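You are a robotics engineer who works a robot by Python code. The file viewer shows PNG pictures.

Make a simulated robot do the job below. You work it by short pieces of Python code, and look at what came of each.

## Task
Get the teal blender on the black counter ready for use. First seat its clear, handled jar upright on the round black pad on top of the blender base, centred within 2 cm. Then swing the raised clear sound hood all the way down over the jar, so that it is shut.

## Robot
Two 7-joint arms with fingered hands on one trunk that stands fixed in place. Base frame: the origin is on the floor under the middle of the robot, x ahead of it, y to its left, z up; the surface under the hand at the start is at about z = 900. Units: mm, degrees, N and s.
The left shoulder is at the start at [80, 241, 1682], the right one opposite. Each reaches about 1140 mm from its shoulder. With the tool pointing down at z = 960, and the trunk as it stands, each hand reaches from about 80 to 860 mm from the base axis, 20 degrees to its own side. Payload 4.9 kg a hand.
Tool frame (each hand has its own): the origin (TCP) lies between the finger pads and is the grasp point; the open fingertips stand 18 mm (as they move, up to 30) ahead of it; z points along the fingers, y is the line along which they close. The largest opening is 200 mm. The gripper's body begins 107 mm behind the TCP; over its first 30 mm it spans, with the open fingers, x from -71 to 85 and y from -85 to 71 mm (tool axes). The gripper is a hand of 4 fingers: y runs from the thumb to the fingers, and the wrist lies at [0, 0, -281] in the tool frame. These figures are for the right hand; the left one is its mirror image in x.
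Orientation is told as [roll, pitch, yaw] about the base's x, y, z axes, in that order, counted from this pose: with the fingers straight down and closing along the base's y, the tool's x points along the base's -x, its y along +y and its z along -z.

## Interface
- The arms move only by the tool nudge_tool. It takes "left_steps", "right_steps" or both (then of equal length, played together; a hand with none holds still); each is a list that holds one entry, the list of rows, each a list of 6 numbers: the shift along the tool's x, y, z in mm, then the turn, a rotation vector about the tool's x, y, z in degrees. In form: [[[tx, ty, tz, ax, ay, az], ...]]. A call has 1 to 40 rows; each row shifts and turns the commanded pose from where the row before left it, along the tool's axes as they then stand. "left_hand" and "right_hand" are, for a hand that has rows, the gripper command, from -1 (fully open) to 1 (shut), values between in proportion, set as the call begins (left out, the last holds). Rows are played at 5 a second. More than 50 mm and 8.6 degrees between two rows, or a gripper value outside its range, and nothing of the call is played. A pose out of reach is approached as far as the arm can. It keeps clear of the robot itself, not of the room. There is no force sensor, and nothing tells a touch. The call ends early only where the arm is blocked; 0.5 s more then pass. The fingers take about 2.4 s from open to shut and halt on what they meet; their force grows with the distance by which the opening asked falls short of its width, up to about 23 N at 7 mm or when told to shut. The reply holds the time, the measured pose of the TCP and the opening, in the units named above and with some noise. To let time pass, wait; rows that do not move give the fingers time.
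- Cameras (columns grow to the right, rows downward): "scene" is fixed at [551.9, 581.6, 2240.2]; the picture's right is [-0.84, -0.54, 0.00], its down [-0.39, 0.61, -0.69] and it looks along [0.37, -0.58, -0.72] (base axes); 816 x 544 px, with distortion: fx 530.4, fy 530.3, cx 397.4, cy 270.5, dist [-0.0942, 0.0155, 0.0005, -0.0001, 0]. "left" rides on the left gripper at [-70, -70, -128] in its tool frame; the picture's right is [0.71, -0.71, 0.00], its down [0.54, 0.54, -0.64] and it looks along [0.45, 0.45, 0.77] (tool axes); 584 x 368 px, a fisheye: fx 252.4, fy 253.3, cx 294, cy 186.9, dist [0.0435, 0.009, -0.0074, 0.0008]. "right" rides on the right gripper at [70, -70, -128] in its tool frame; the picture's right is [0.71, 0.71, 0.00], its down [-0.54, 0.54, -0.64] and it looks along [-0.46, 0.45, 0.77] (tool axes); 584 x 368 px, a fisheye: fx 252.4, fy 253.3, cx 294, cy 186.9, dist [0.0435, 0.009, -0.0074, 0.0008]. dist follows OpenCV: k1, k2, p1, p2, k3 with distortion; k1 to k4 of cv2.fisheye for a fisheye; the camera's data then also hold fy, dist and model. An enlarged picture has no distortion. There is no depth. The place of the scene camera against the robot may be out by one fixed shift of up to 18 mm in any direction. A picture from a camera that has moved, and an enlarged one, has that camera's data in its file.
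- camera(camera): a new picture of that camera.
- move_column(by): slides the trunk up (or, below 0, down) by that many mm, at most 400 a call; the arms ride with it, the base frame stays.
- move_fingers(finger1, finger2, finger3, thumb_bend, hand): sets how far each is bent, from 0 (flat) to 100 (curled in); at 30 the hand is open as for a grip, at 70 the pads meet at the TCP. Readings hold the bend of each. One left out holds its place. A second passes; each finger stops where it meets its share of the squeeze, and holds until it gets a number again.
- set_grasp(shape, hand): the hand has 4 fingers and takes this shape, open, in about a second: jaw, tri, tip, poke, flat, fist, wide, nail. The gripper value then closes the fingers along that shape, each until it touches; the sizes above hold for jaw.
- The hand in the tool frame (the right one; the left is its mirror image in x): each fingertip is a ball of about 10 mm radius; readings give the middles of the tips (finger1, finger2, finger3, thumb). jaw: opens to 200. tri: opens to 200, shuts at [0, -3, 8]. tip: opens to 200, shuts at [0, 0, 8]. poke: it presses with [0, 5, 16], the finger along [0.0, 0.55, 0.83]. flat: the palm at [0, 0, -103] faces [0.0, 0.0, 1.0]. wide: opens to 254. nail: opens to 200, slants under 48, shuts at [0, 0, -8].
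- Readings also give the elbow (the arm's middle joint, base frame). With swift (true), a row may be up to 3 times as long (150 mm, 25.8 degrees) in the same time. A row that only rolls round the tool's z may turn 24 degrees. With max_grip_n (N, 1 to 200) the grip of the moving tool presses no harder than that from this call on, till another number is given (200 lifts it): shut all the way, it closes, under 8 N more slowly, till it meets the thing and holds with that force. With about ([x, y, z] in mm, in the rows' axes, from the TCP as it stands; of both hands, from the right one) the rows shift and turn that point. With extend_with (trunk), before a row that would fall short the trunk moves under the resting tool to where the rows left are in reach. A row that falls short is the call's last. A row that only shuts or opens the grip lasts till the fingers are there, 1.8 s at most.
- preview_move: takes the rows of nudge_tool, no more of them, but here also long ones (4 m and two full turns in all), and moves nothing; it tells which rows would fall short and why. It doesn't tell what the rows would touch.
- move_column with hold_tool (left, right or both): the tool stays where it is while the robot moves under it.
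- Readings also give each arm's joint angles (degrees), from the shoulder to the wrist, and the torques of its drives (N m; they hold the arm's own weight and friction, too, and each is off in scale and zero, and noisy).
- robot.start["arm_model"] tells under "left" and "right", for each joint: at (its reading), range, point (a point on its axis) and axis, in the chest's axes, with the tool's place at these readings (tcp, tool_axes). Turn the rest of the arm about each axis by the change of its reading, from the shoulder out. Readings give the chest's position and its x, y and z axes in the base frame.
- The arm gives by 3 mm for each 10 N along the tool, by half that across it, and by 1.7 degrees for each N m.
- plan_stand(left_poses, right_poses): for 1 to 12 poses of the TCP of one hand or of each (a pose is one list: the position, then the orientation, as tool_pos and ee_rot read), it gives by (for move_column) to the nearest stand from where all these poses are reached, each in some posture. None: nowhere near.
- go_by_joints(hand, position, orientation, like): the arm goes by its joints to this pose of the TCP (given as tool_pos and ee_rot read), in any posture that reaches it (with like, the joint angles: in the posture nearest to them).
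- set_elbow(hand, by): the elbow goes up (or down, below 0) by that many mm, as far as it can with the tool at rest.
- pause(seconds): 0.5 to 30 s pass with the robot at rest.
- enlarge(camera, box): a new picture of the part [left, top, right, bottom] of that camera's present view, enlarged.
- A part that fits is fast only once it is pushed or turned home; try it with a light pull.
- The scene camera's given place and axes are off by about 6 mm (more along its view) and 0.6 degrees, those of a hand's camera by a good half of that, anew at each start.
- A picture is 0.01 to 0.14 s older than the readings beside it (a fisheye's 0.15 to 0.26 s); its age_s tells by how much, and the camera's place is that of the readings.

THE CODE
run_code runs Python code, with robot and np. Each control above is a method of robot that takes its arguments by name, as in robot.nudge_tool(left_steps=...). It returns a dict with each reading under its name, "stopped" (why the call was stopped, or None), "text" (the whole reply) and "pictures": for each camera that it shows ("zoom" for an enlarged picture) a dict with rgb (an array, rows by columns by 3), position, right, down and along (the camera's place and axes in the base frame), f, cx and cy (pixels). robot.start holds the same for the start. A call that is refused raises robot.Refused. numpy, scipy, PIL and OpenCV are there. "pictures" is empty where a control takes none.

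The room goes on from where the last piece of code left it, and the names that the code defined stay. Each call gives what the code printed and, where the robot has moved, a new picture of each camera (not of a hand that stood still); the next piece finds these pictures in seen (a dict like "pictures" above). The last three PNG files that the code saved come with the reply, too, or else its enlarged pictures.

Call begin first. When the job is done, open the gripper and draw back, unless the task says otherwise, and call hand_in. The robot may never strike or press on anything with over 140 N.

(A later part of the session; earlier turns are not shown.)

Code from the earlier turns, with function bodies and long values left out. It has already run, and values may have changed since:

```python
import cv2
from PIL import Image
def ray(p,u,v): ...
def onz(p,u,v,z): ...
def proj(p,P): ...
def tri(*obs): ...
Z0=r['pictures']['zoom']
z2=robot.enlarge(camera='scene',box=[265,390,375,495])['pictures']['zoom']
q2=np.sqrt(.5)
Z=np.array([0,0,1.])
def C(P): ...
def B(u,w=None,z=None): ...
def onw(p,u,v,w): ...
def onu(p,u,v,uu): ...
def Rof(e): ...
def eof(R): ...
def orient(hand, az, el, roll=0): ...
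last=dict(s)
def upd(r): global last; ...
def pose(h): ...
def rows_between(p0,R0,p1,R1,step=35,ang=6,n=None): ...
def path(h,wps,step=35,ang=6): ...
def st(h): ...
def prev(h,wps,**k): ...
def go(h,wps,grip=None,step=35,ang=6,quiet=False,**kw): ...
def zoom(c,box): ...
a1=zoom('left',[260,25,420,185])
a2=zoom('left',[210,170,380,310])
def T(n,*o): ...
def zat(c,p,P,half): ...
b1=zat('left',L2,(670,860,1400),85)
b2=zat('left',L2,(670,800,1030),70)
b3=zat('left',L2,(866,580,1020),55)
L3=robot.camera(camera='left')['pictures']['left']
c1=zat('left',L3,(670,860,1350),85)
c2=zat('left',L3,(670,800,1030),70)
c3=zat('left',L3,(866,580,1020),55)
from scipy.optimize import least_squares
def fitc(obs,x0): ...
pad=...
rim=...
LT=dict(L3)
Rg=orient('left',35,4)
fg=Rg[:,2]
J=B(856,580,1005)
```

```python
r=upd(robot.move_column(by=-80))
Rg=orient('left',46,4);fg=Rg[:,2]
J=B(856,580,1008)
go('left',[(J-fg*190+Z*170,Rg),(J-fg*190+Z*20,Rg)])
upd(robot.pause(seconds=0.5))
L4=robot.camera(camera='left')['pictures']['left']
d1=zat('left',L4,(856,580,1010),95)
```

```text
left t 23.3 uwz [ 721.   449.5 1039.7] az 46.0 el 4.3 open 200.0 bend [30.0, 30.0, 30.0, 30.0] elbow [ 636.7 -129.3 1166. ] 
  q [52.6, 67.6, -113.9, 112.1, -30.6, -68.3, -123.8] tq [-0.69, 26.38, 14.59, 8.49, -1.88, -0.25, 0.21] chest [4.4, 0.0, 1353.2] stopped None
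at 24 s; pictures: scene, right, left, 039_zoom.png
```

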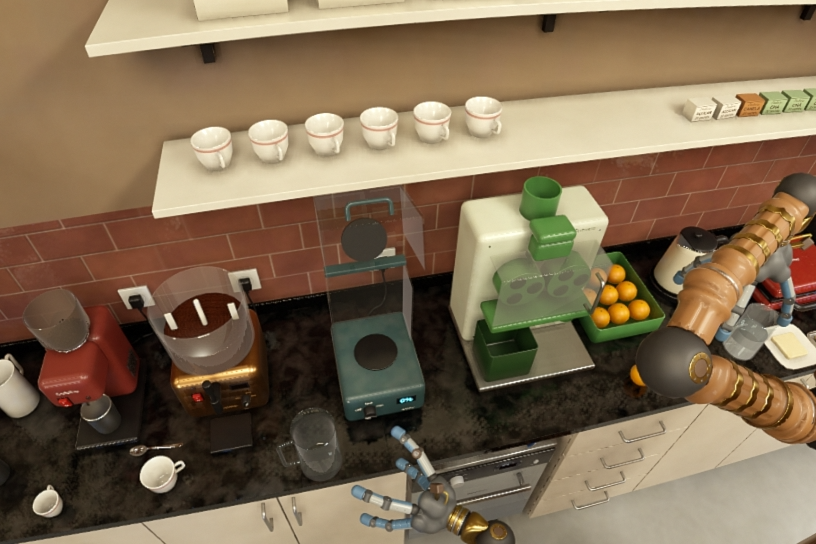

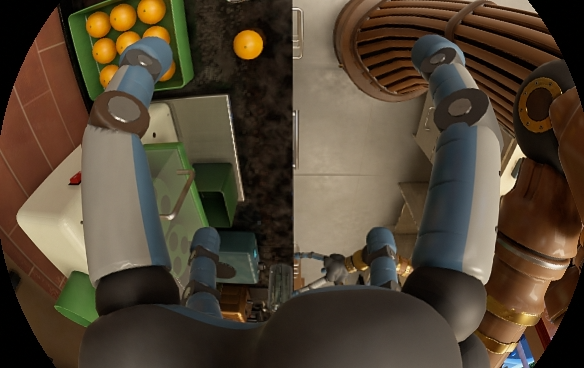

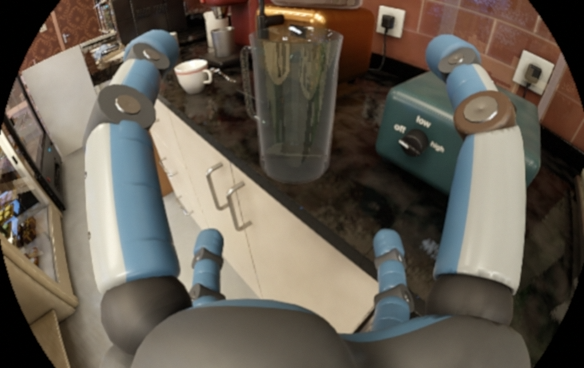

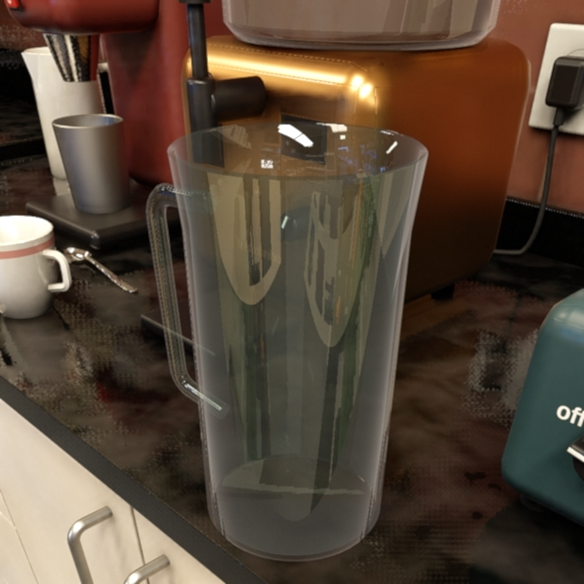

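```python
rim=fitc([(a2,[(135,285),(120,409),(198,338),(60,355)]),(b3,[(186,165),(440,178),(305,57),(326,282)]),(c3,[(370,82),(443,135),(278,230),(280,95),(400,190)]),(d1,[(167,148),(428,153),(300,123),(300,178)])],[856,580,1086,52])
pts=[C(onz(d1,u,v,900)) for u,v in [(211,520),(230,543),(260,556),(297,561),(340,554),(368,537),(380,515)]]
pts=np.array(pts);r=least_squares(lambda x:np.hypot(pts[:,0]-x[0],pts[:,1]-x[1])-x[2],[856,580,50]);print(r.x,r.fun)
def circ(c,rad,n=90): 
    t=np.linspace(0,2*np.pi,n);return np.array([B(c[0]+rad*np.cos(a),c[1]+rad*np.sin(a),c[2]) for a in t])
def over(p,curves,name,sc=1):
    im=cv2.resize(np.ascontiguousarray(p['rgb']).astype(np.uint8),None,fx=sc,fy=sc,interpolation=cv2.INTER_CUBIC)
    cols=[(255,0,0),(0,255,0),(255,255,0),(0,255,255),(255,0,255)]
    for i,cu in enumerate(curves):
        for q in proj(p,cu): cv2.circle(im,(int(round((q[0]+.5)*sc-.5)),int(round((q[1]+.5)*sc-.5))),1,cols[i%5],-1)
    Image.fromarray(im).save(name)
over(d1,[circ(rim[:3],rim[3]),circ([rim[0],rim[1],900],50),circ([rim[0],rim[1],1000],50)],'o1.png')
T('handle top outer',(d1,157,192),(z2,200,300))
T('handle low outer',(d1,180,380),(z2,240,385))
```

```text
[ 855.4  580.5 1092.5   54. ] [-1.  -0.8  1.  -0.9  0.5  0.  -3.2  3.8  2.   1.7 -1.1  1.1  0.4 -1.4  1.1 -1.2 -2. ]
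[859.4 586.3  55.1] [ 0.1  0.2 -0.4 -0.2  0.3  0.3 -0.3]
handle top outer [ 956.3  574.  1059. ] [2.1, 2.1]
handle low outer [954.7 575.1 952.8] [0.9, 0.9]
at 24 s; pictures: o1.png
```

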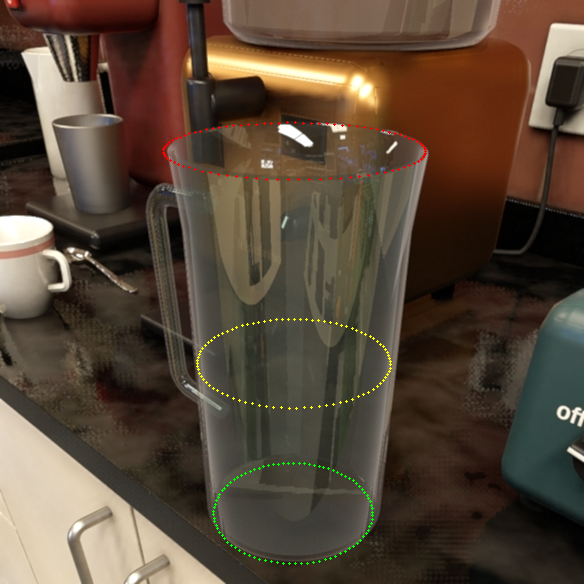

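```python
Rg=orient('left',46,3);fg=Rg[:,2]
J=B(855,582,1008)
go('left',[(J-fg*140,Rg),(J-fg*60,Rg)],step=20)
upd(robot.pause(seconds=0.5))
L5=robot.camera(camera='left')['pictures']['left']
over(L5,[circ([855,582,1092],53),circ([855,582,903],53)],'o1.png',2)
e1=zoom('scene',[265,380,465,540])
```

```text
left t 26.0 uwz [ 811.2  538.5 1010.7] az 46.2 el 3.0 open 200.0 bend [30.0, 30.0, 30.0, 30.0] elbow [ 632.1  -47.2 1168.2] 
  q [41.3, 67.1, -108.1, 88.2, -32.1, -56.2, -116.1] tq [-0.68, 31.39, 14.77, 6.66, -1.7, -0.5, 0.14] chest [5.9, 0.6, 1352.9] stopped None
at 27 s; pictures: scene, left, o1.png
```

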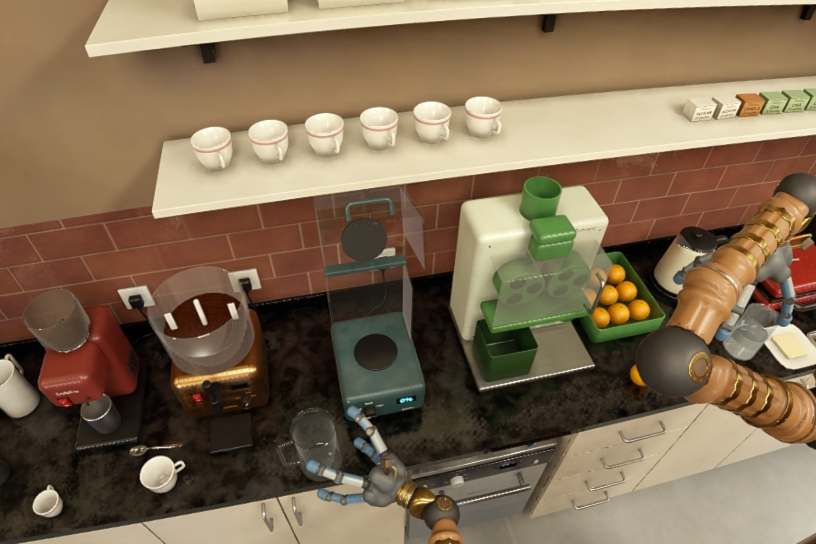

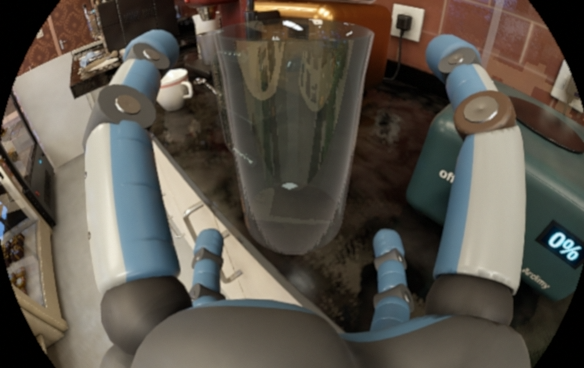

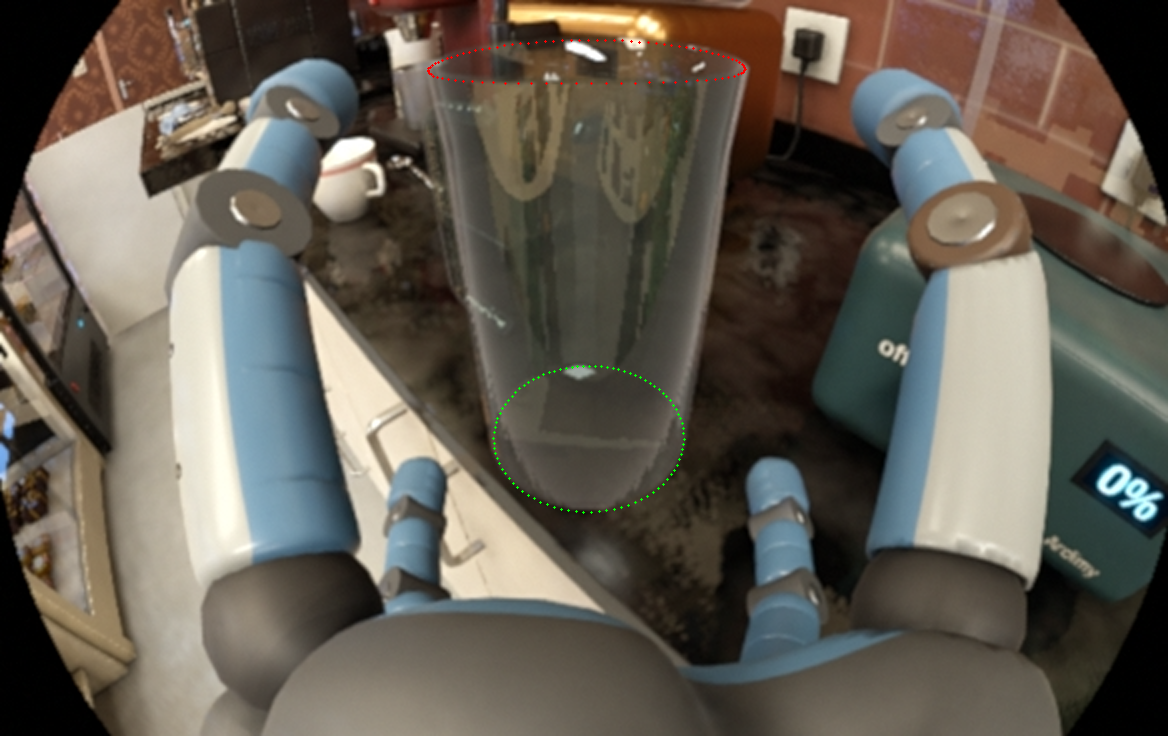

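```python
lf=np.cross(Z,fg);lf/=np.linalg.norm(lf)
G=J+fg*6+lf*2
go('left',[(G,Rg)],step=12)
e1=zoom('scene',[265,380,415,520])
```

```text
left t 28.2 uwz [ 860.8  587.1 1008.3] az 46.1 el 3.0 open 200.0 bend [30.0, 30.0, 30.0, 30.0] elbow [ 622.2    2.2 1174.7] 
  q [34.1, 67.8, -104.6, 74.1, -32.2, -48.9, -112.0] tq [-0.26, 35.68, 14.4, 5.43, -1.5, -0.88, 0.03] chest [7.2, 1.4, 1353.1] stopped None
at 28 s; pictures: scene, left, 047_zoom.png
```

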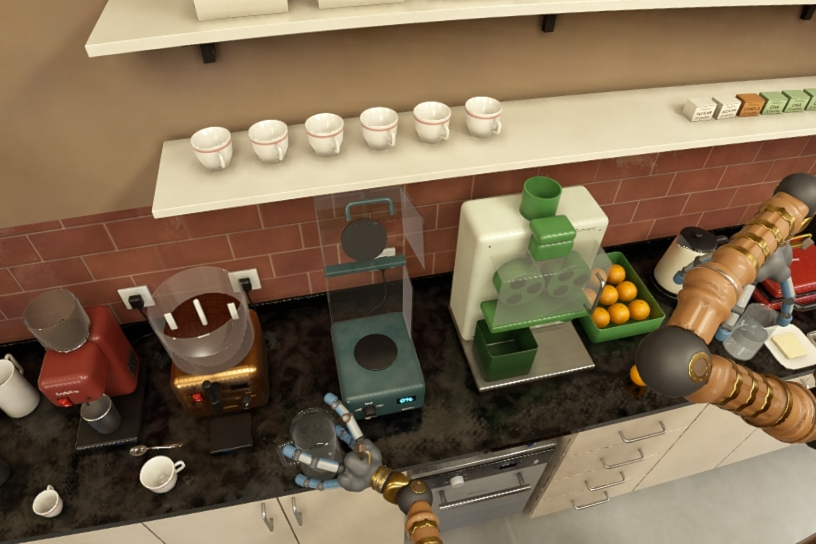

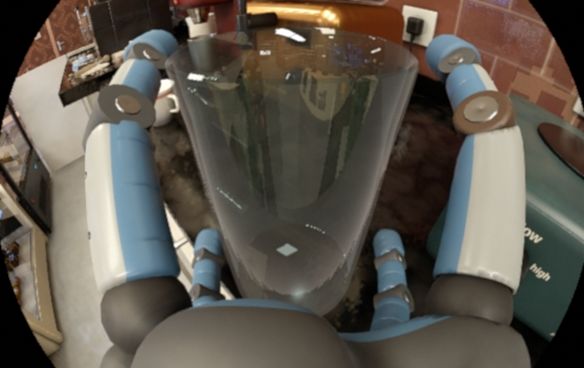

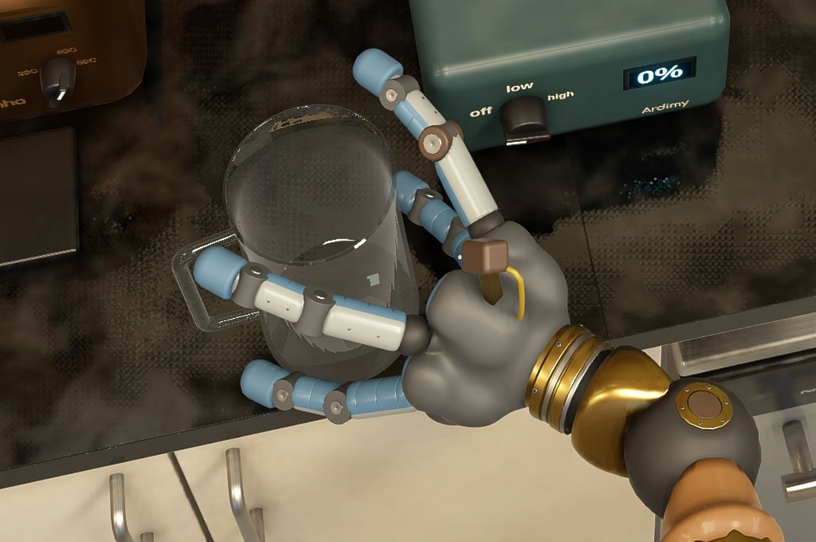

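```python
Z6=[0.]*6
r=upd(robot.nudge_tool(left_steps=[[Z6]*8],left_hand=1,max_grip_n=6));st('left');print(last['left_fingertips'])
r=upd(robot.pause(seconds=1));st('left');print(last['left_fingertips'])
e1=zoom('scene',[265,380,415,520])
```

```text
left t 34.1 uwz [ 859.1  587.  1009.1] az 46.1 el 3.0 open 144.5 bend [41.0, 38.0, 44.0, 42.0] elbow [ 622.2    2.2 1174.7] 
  q [34.2, 67.8, -104.6, 74.3, -32.1, -49.0, -112.1] tq [-0.15, 37.37, 15.73, 5.91, -2.17, -1.2, 0.12] chest [7.5, 1.6, 1353.1] stopped None
[[-82.2, 1.2, 9.6], [-1.5, 89.1, 9.2], [73.4, -2.1, 7.8], [0.3, -77.9, 8.3]]
left t 35.1 uwz [ 859.1  587.  1009.1] az 46.1 el 3.0 open 144.5 bend [41.0, 38.0, 44.0, 42.0] elbow [ 622.2    2.2 1174.7] 
  q [34.2, 67.8, -104.6, 74.3, -32.1, -49.0, -112.1] tq [-0.91, 37.98, 16.12, 5.24, -2.24, -1.16, 0.11] chest [7.5, 1.6, 1353.1] stopped None
[[-82.2, 1.2, 9.6], [-1.5, 89.1, 9.2], [73.4, -2.1, 7.8], [0.3, -77.9, 8.3]]
at 35 s; pictures: scene, left, 051_zoom.png
```

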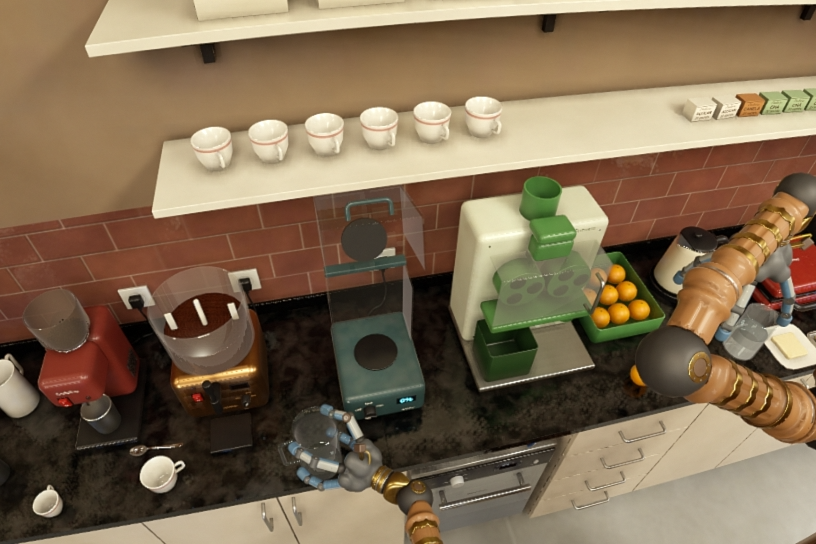

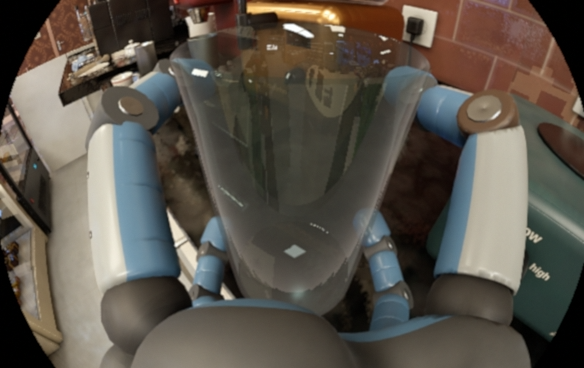

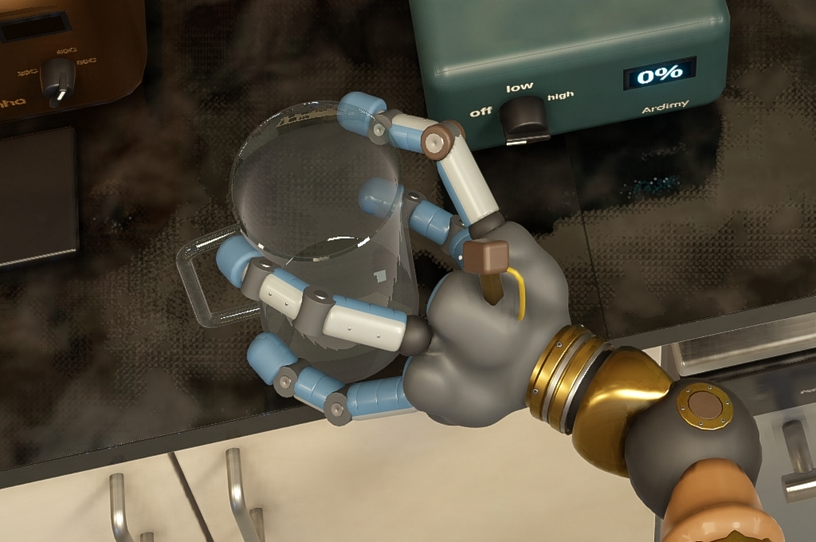

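```python
r=upd(robot.nudge_tool(left_steps=[[Z6]*5],left_hand=1,max_grip_n=200));st('left');print(last['left_fingertips'])
p,R=pose('left')
go('left',[(p+Z*25,R)],step=6);print(last['left_fingertips'])
upd(robot.pause(seconds=1));print(last['left_fingertips'])
L6=robot.camera(camera='left')['pictures']['left']
e1=zoom('scene',[265,380,415,520])
```

```text
left t 36.6 uwz [ 859.1  587.  1009.2] az 46.1 el 3.0 open 128.7 bend [43.0, 42.0, 46.0, 46.0] elbow [ 622.2    2.2 1174.7] 
  q [34.2, 67.8, -104.6, 74.3, -32.2, -49.0, -112.0] tq [-1.12, 37.58, 16.85, 5.0, -2.21, -1.15, 0.19] chest [7.5, 1.6, 1353.1] stopped None
[[-77.9, 4.2, 9.1], [-4.4, 80.3, 9.6], [69.0, -5.2, 6.8], [0.0, -69.7, 7.9]]
left t 38.1 uwz [ 859.9  584.7 1034. ] az 46.1 el 3.0 open 128.8 bend [43.0, 42.0, 46.0, 45.0] elbow [ 628.1   -3.1 1189.1] 
  q [35.1, 69.6, -104.1, 77.1, -29.3, -49.6, -114.4] tq [-0.86, 36.53, 17.16, 5.74, -2.31, -1.1, 0.0] chest [7.5, 1.6, 1353.1] stopped None
[[-77.7, 2.4, 9.1], [-4.4, 80.3, 9.6], [69.0, -5.2, 6.8], [-0.2, -71.0, 7.8]]
[[-77.7, 2.4, 9.1], [-4.4, 80.3, 9.6], [69.0, -4.4, 7.2], [-0.2, -71.0, 7.8]]
at 39 s; pictures: scene, left, 057_zoom.png
```

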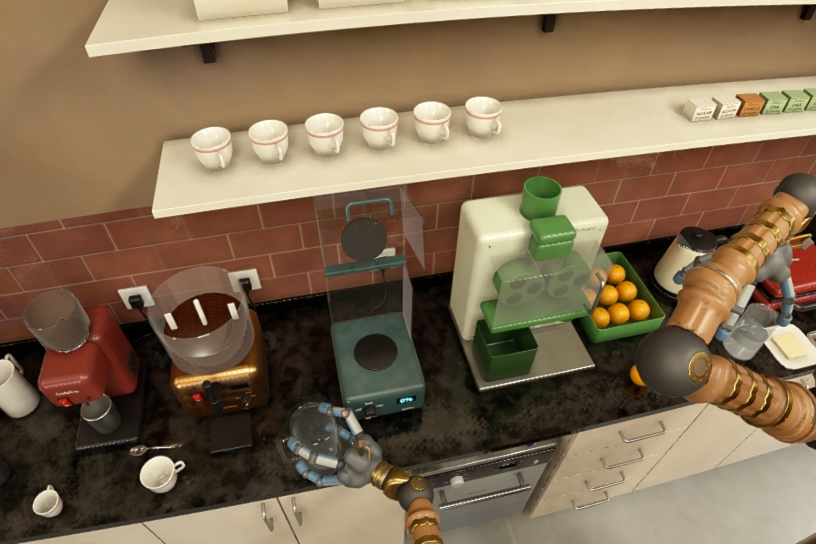

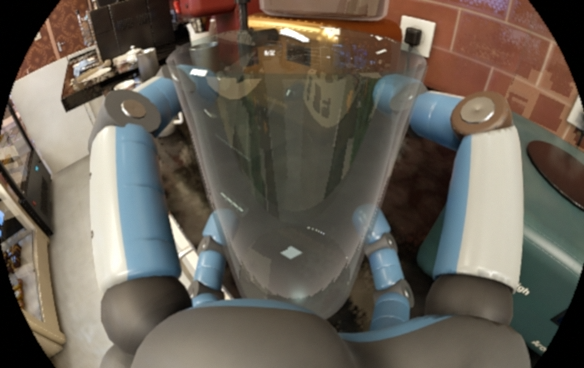

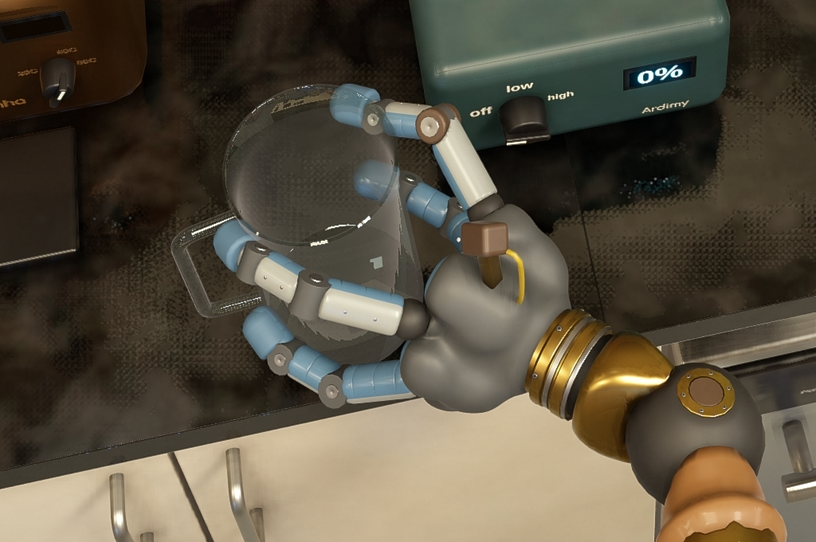

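```python
p,R=pose('left')
Rp=orient('left',15,3);fp=Rp[:,2]
go('left',[(B(860,585,1180),R)],step=15);print(last['left_fingertips'])
go('left',[(B(700,620,1180),Rp)],step=15,ang=3);print(last['left_fingertips'])
upd(robot.pause(seconds=0.5))
L7=robot.camera(camera='left')['pictures']['left']
f1=zoom('left',[150,10,450,330])
f2=zoom('scene',[300,290,460,470])
```

```text
left t 41.6 uwz [ 861.4  587.7 1179.6] az 46.1 el 3.0 open 128.9 bend [43.0, 42.0, 46.0, 45.0] elbow [ 659.7  -17.3 1275.3] 
  q [37.8, 81.1, -99.8, 87.7, -12.9, -52.7, -124.6] tq [-0.87, 37.22, 18.82, 3.55, -2.42, -0.58, 0.1] chest [7.6, 1.7, 1353.1] stopped None
[[-77.7, 2.4, 9.1], [-4.2, 80.5, 10.0], [69.9, -3.7, 6.5], [-0.2, -71.0, 7.8]]
left t 44.2 uwz [ 699.8  615.7 1179.7] az 15.0 el 2.8 open 128.8 bend [43.0, 42.0, 46.0, 45.0] elbow [ 666.2  -66.4 1269.2] 
  q [43.8, 80.1, -100.7, 98.8, -23.4, -27.3, -120.4] tq [-0.09, 33.35, 19.83, 4.92, -1.32, -0.67, 0.17] chest [7.2, 1.7, 1353.1] stopped None
[[-77.7, 2.4, 9.1], [-4.2, 80.5, 10.0], [69.4, -4.5, 6.8], [-0.2, -71.0, 7.8]]
at 45 s; pictures: scene, left, 063_zoom.png, 064_zoom.png
```

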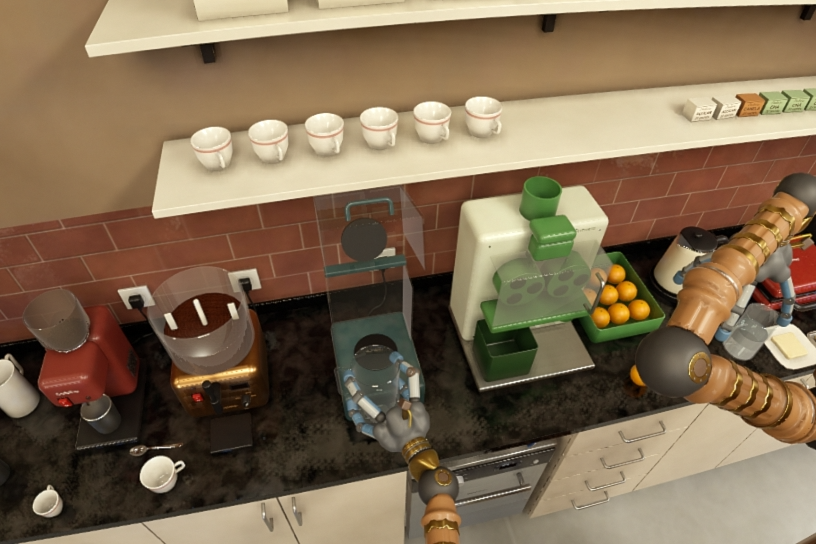

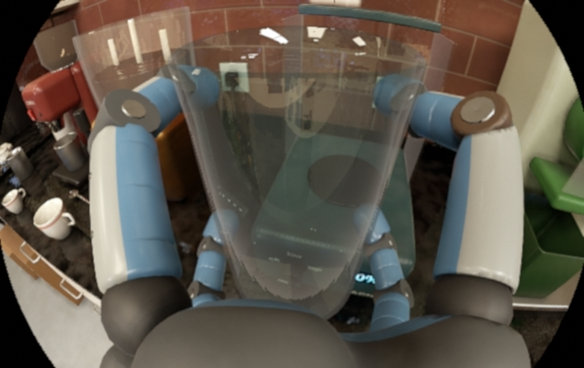

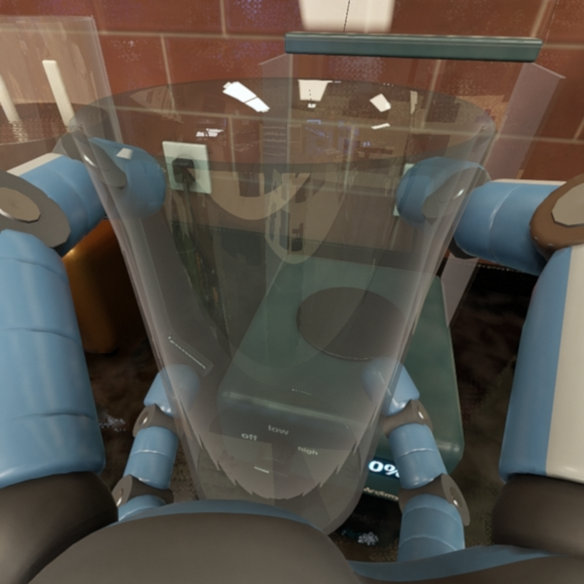

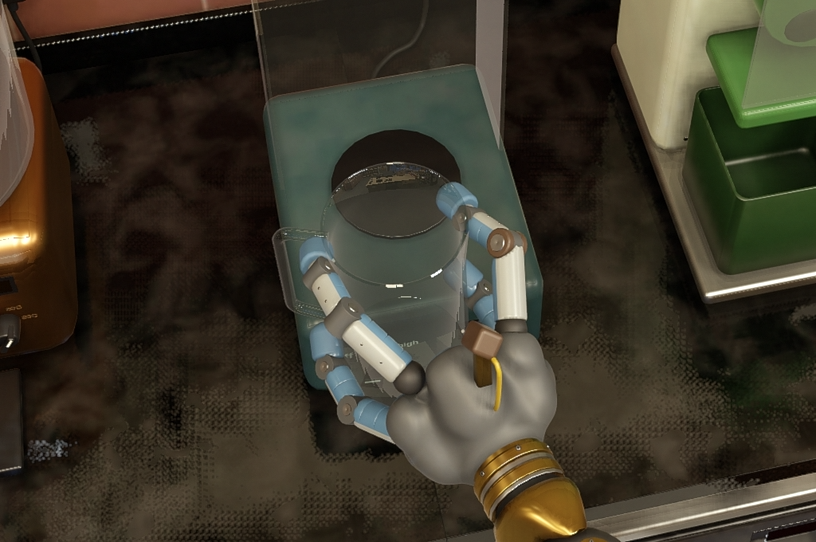

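```python
pg=B(859.1,587,1009.2);Rg_=orient('left',46.1,3.0)
def inhand(P): return (np.atleast_2d(P)-pg)@Rg_
def fromhand(Q):
    p,R=pose('left');return Q@R.T+p
top_h=inhand(circ([855,582,1092],53));bot_h=inhand(circ([855,582,903],53))
over(f1,[fromhand(top_h),fromhand(bot_h),circ(pad[:3],pad[3])],'o1.png',2)
over(f2,[fromhand(top_h),fromhand(bot_h),circ(pad[:3],pad[3])],'o2.png',1)
over(Z0,[circ([855,582,1092],53),circ([855,582,903],53),circ(pad[:3],pad[3])],'o3.png',1)
```

```text
at 45 s; pictures: o1.png, o2.png, o3.png
```

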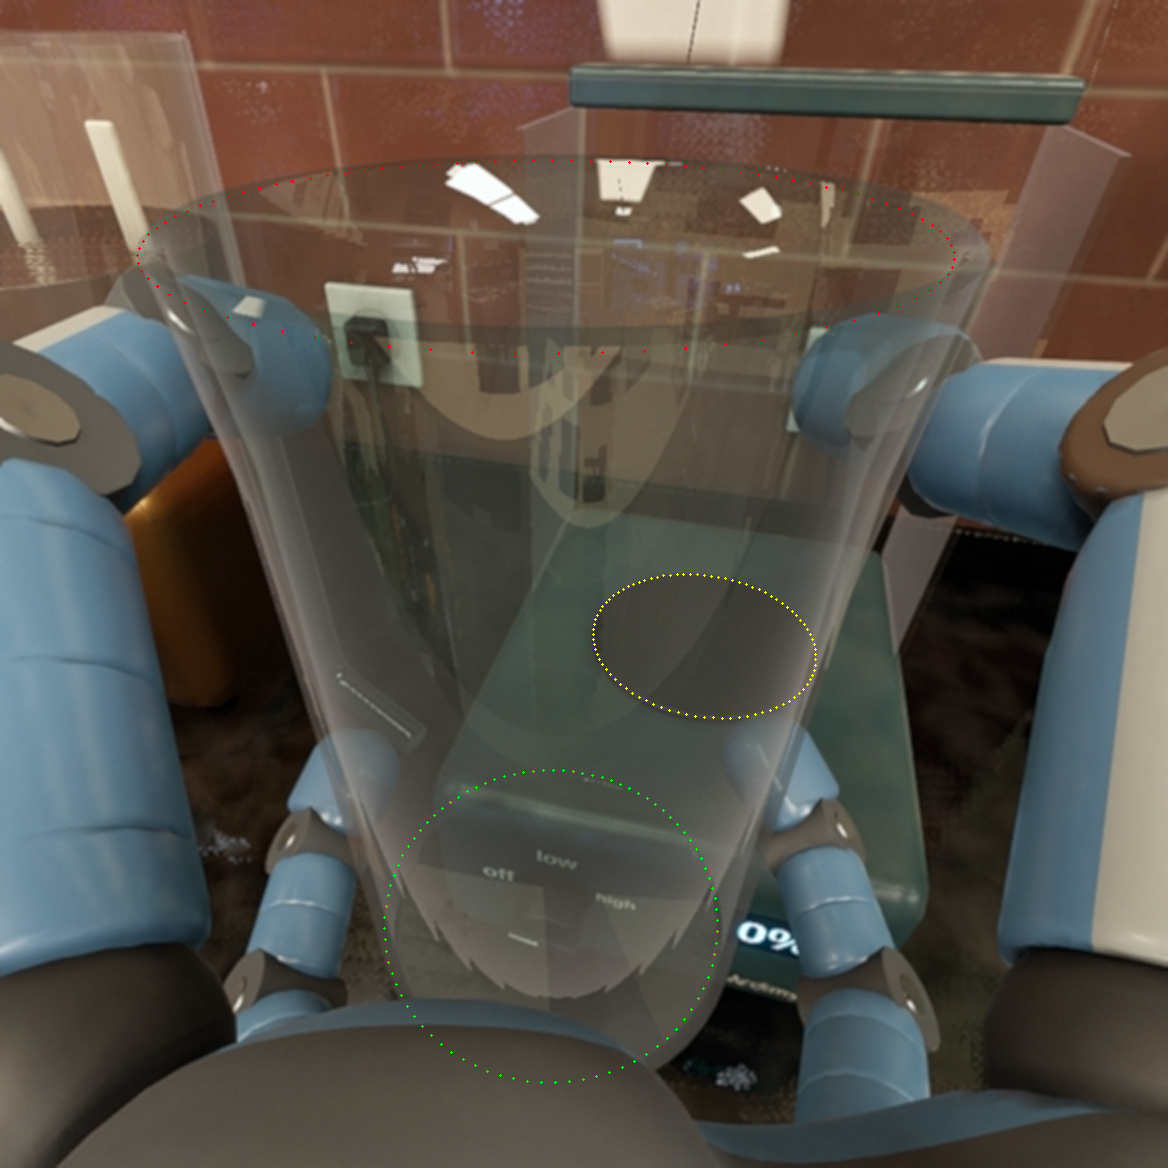

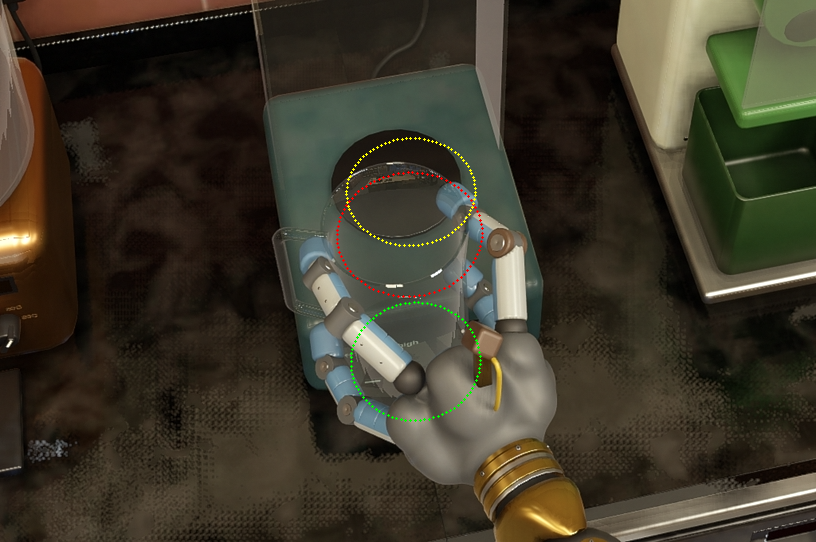

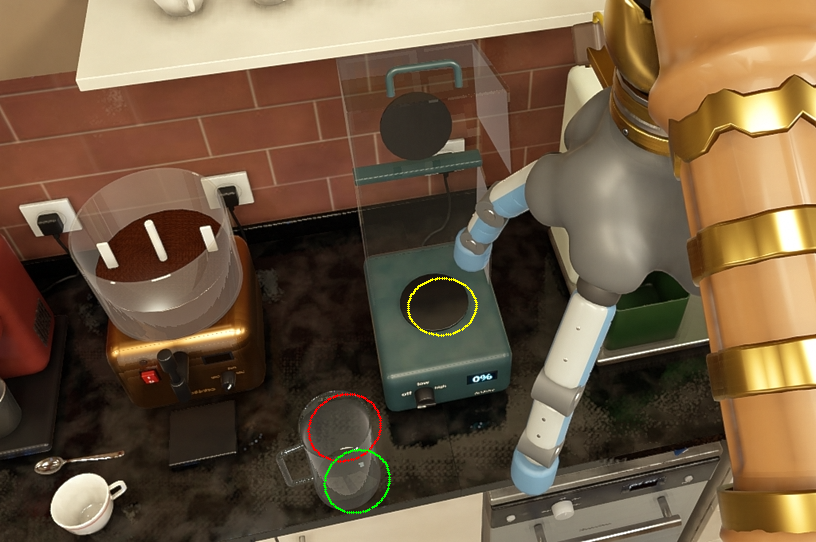

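```python
bc=inhand(B(855,582,903))[0]+np.array([1,-1,0])*1.0
Rp=orient('left',8,3)
def tcp_for(u,w,z,R): return B(u,w,z)-R@bc
print(C(tcp_for(665,799.5,1036,Rp)))
go('left',[(tcp_for(655,690,1070,Rp),Rp),(tcp_for(665,799.5,1054,Rp),Rp)],step=12,ang=2);print(last['left_fingertips'])
upd(robot.pause(seconds=0.5));st('left')
f1=zoom('left',[150,10,450,330])
f2=zoom('scene',[300,260,460,440])
over(f1,[fromhand(top_h),fromhand(bot_h),circ(pad[:3],pad[3])],'o1.png',2)
Image.fromarray(f2['rgb']).save('o2.png')
print(C(fromhand(bc)))
```

```text
[ 666.5  805.8 1142.2]
left t 49.4 uwz [ 664.3  808.2 1161. ] az 7.9 el 2.8 open 128.9 bend [43.0, 42.0, 46.0, 46.0] elbow [ 593.8  112.9 1231.4] 
  q [18.6, 74.2, -89.1, 64.7, -33.1, -10.2, -116.0] tq [-0.71, 41.53, 17.08, 6.29, -0.58, -0.83, 0.09] chest [6.7, 0.1, 1354.1] stopped None
[[-77.7, 2.4, 9.1], [-4.2, 80.5, 10.0], [70.4, -4.7, 6.6], [-0.2, -71.0, 7.8]]
left t 49.9 uwz [ 664.1  808.4 1161. ] az 7.9 el 2.8 open 128.9 bend [43.0, 42.0, 46.0, 46.0] elbow [ 593.8  112.9 1231.4] 
  q [18.6, 74.2, -89.0, 64.7, -33.1, -10.2, -116.0] tq [-0.97, 40.98, 17.17, 5.45, -0.46, -0.93, 0.14] chest [6.7, 0.0, 1354.1] stopped None
[ 662.2  802.6 1054.8]
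at 50 s; pictures: scene, left, o1.png, o2.png
```

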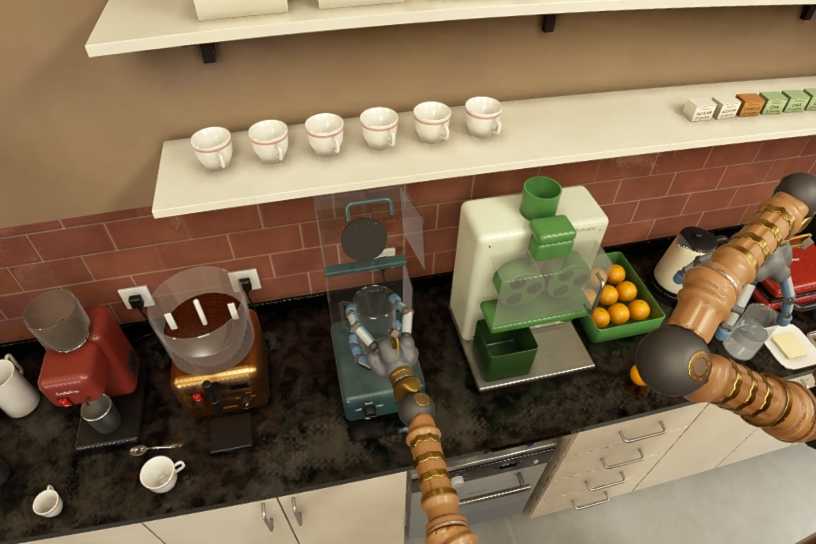

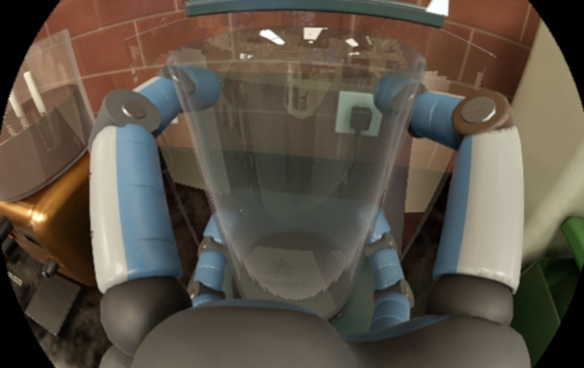

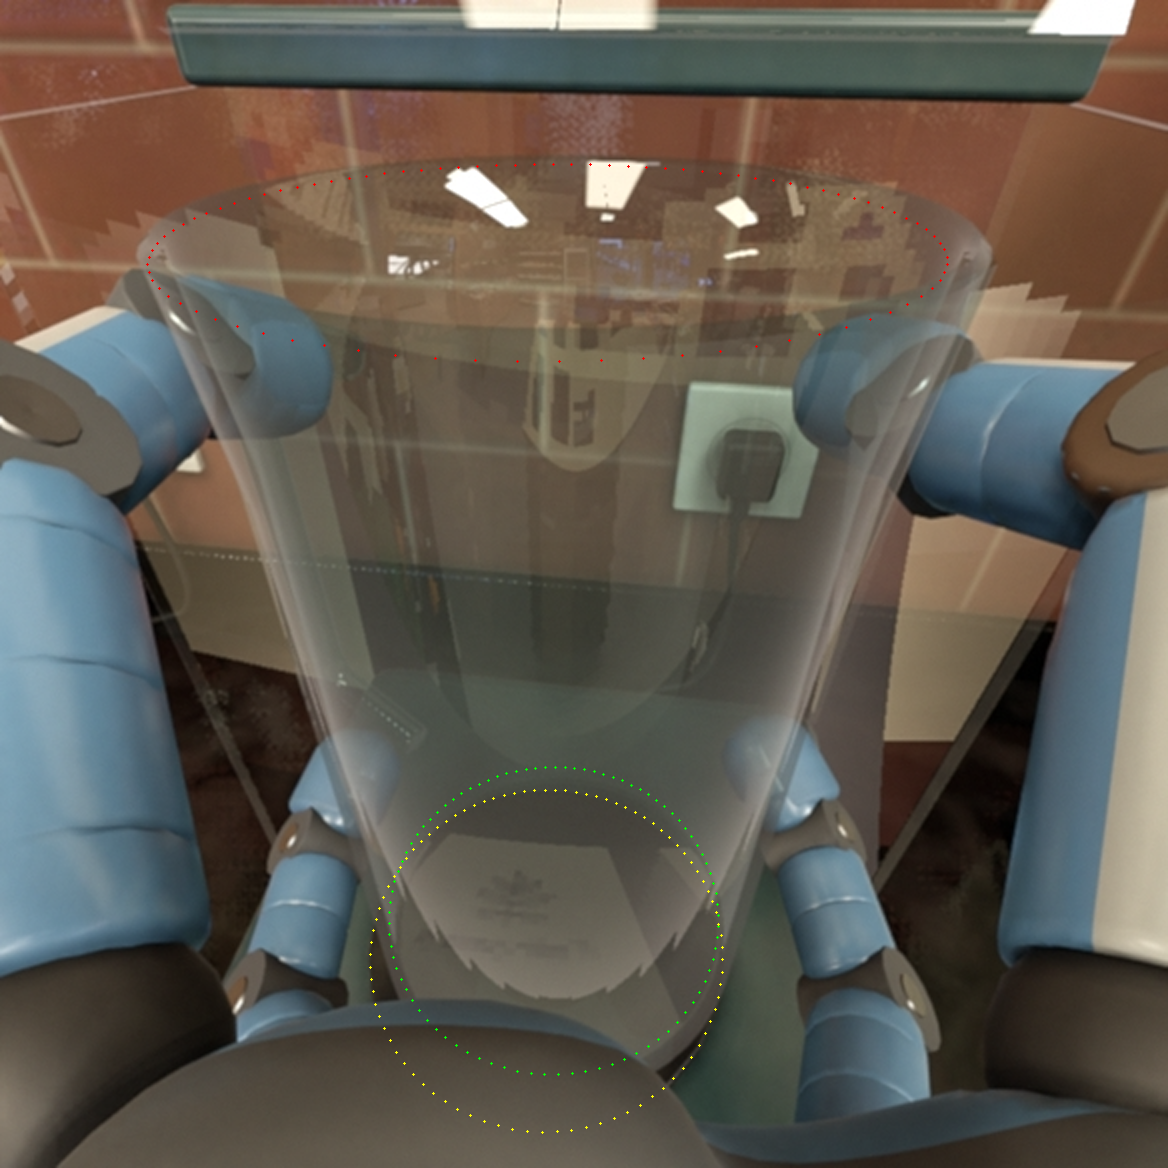

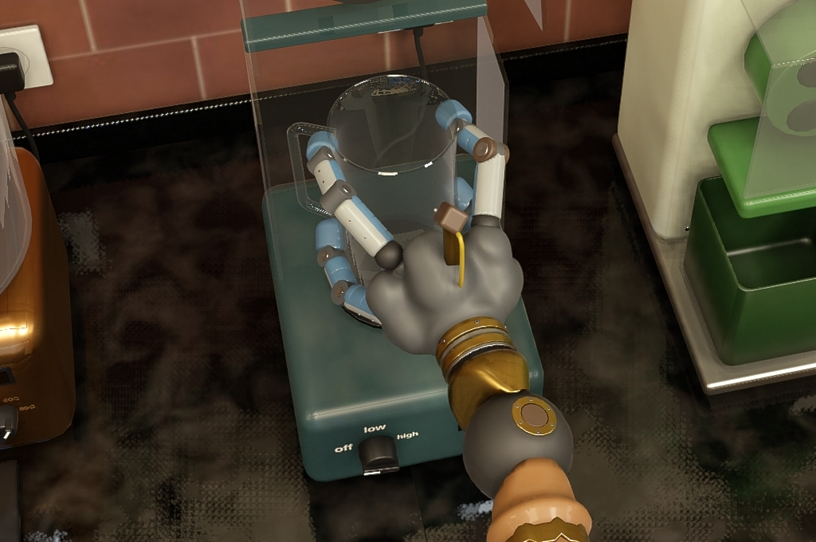

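```python
def rel(h,d,n=1,**kw):
    p,R=pose(h);row=[float(x) for x in R.T@(np.array(d,float)/n)]+[0.,0.,0.]
    return upd(robot.nudge_tool(**{h+'_steps':[[row]*n]},**kw))
def brief(h='left'): print(C(pose(h)[0]),last[h+'_ee_rot'],last[h+'_joint torques'],last[h+'_fingertips'],last['stopped'])
rel('left',B(3,-2,-9),3);brief()
for i in range(4):
    rel('left',B(0,0,-3),2);brief()
f1=zoom('left',[150,10,450,330])
over(f1,[fromhand(top_h),fromhand(bot_h),circ(pad[:3],pad[3])],'o1.png',2)
```

```text
[ 667.6  805.3 1150.7] [-86.1, -44.7, 50.2] [-0.7, 41.27, 16.45, 6.0, -0.4, -1.04, 0.12] [[-77.7, 2.4, 9.1], [-4.2, 80.5, 10.0], [70.4, -4.7, 6.6], [-0.2, -71.0, 7.8]] None
[ 667.9  806.  1149.2] [-86.1, -44.7, 50.2] [-0.88, 41.03, 16.86, 6.37, -0.37, -0.83, 0.04] [[-77.7, 2.4, 9.1], [-4.2, 80.5, 10.0], [70.4, -4.7, 6.6], [-0.2, -71.0, 7.8]] None
[ 668.9  806.7 1145.1] [-86.1, -44.7, 50.2] [-0.27, 41.59, 16.53, 7.18, -0.48, -0.99, 0.06] [[-77.7, 2.4, 9.1], [-4.2, 80.5, 10.0], [70.4, -4.7, 6.6], [-0.2, -71.0, 7.8]] None
[ 668.8  805.8 1143.4] [-86.1, -44.8, 49.9] [-0.79, 41.67, 16.99, 6.86, -0.37, -1.0, 0.04] [[-77.7, 2.4, 9.1], [-4.2, 80.5, 10.0], [70.4, -4.7, 6.6], [-0.2, -71.0, 7.8]] None
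[ 668.5  805.7 1141.7] [-86.4, -45.0, 50.3] [-1.33, 37.9, 13.99, 6.59, -0.28, -0.36, 0.16] [[-77.7, 2.4, 9.1], [-4.2, 80.5, 10.0], [68.7, -4.2, 6.5], [-0.2, -71.0, 7.8]] None
at 55 s; pictures: scene, left, o1.png
```

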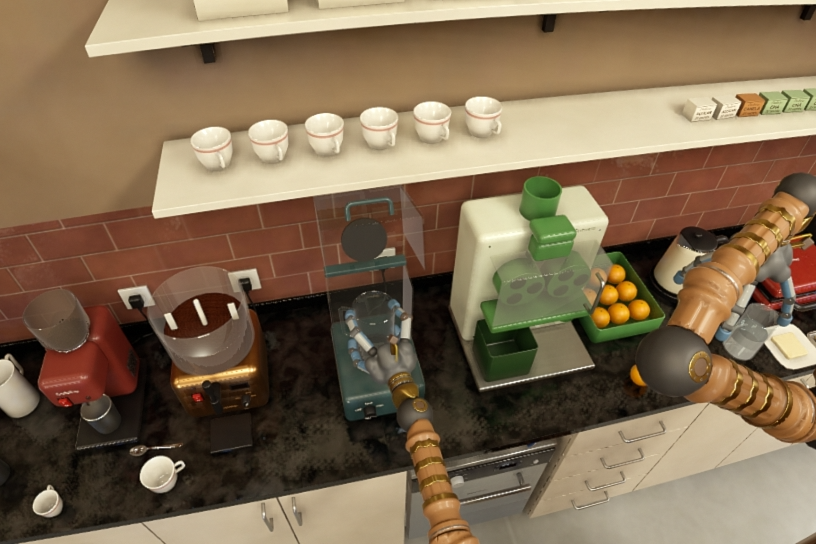

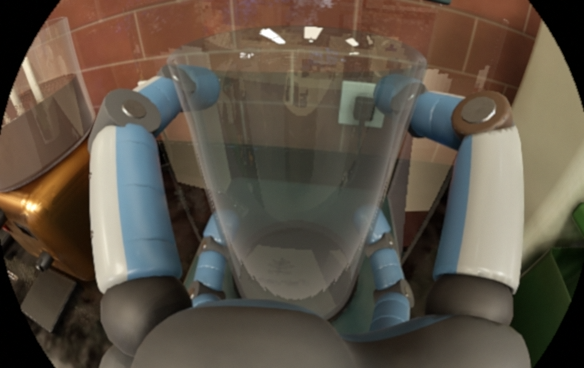

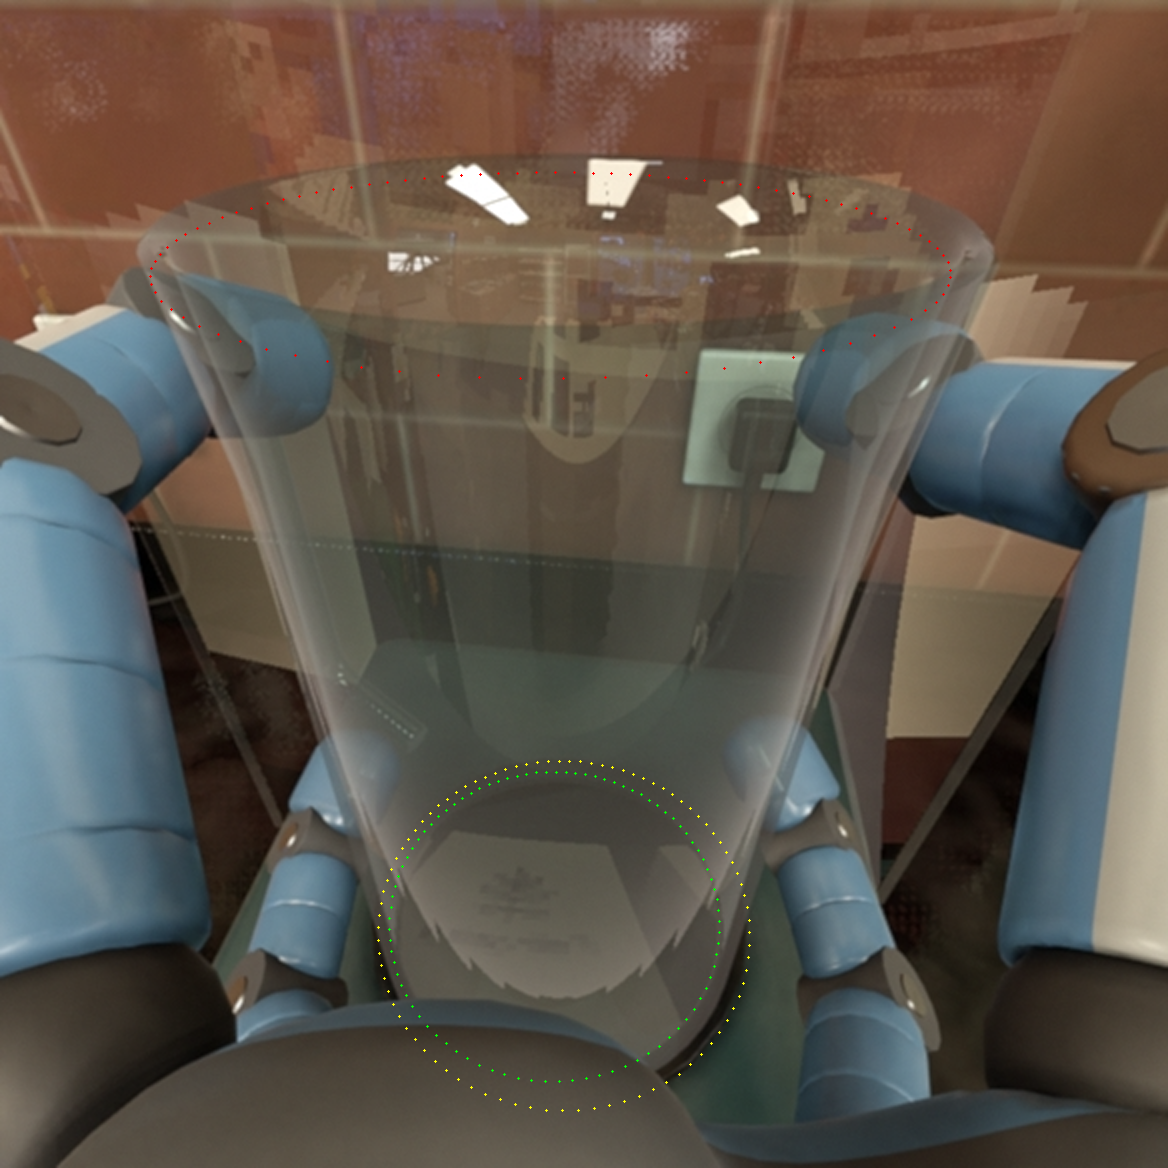

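```python
rel('left',B(0,0,-0.7),1);brief()
for g in (-0.4,-0.6,-0.9):
    upd(robot.nudge_tool(left_steps=[[Z6]*4],left_hand=g));brief()
upd(robot.pause(seconds=0.5));st('left')
f2=zoom('scene',[300,260,460,440])
```

```text
[ 668.3  805.2 1141.4] [-86.8, -45.1, 50.6] [-1.67, 35.81, 12.86, 6.52, -0.08, -0.09, 0.17] [[-77.6, 2.5, 8.6], [-4.2, 80.5, 10.0], [69.1, -4.9, 7.1], [-0.2, -71.0, 7.8]] None
[ 667.9  806.1 1139.6] [-86.2, -45.0, 50.2] [-1.59, 37.87, 13.34, 6.38, 0.0, -0.37, 0.13] [[-78.6, 0.3, 8.3], [-2.6, 81.3, 9.4], [74.4, -3.8, 8.2], [-0.1, -74.2, 7.8]] None
[ 667.9  806.2 1138.9] [-86.0, -44.9, 49.9] [-1.28, 38.2, 14.34, 6.29, -0.27, -0.62, 0.14] [[-89.8, -0.5, 8.6], [0.0, 91.2, 9.2], [90.2, 0.5, 7.9], [0.4, -89.1, 9.0]] None
[ 667.9  806.2 1138.8] [-86.0, -44.9, 49.9] [-0.57, 38.84, 14.52, 6.4, -0.27, -0.58, 0.18] [[-104.5, 0.5, 7.1], [0.1, 104.8, 8.5], [104.6, -0.1, 7.5], [0.1, -104.9, 8.8]] None
left t 61.5 uwz [ 667.9  806.2 1138.9] az 7.7 el 2.8 open 191.0 bend [32.0, 32.0, 32.0, 32.0] elbow [ 587.   110.9 1206.4] 
  q [18.1, 70.7, -85.9, 62.9, -37.0, -8.2, -116.6] tq [-0.2, 37.8, 15.04, 6.4, -0.26, -0.68, 0.22] chest [7.0, 0.4, 1354.2] stopped None
at 62 s; pictures: scene, left, 083_zoom.png
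```

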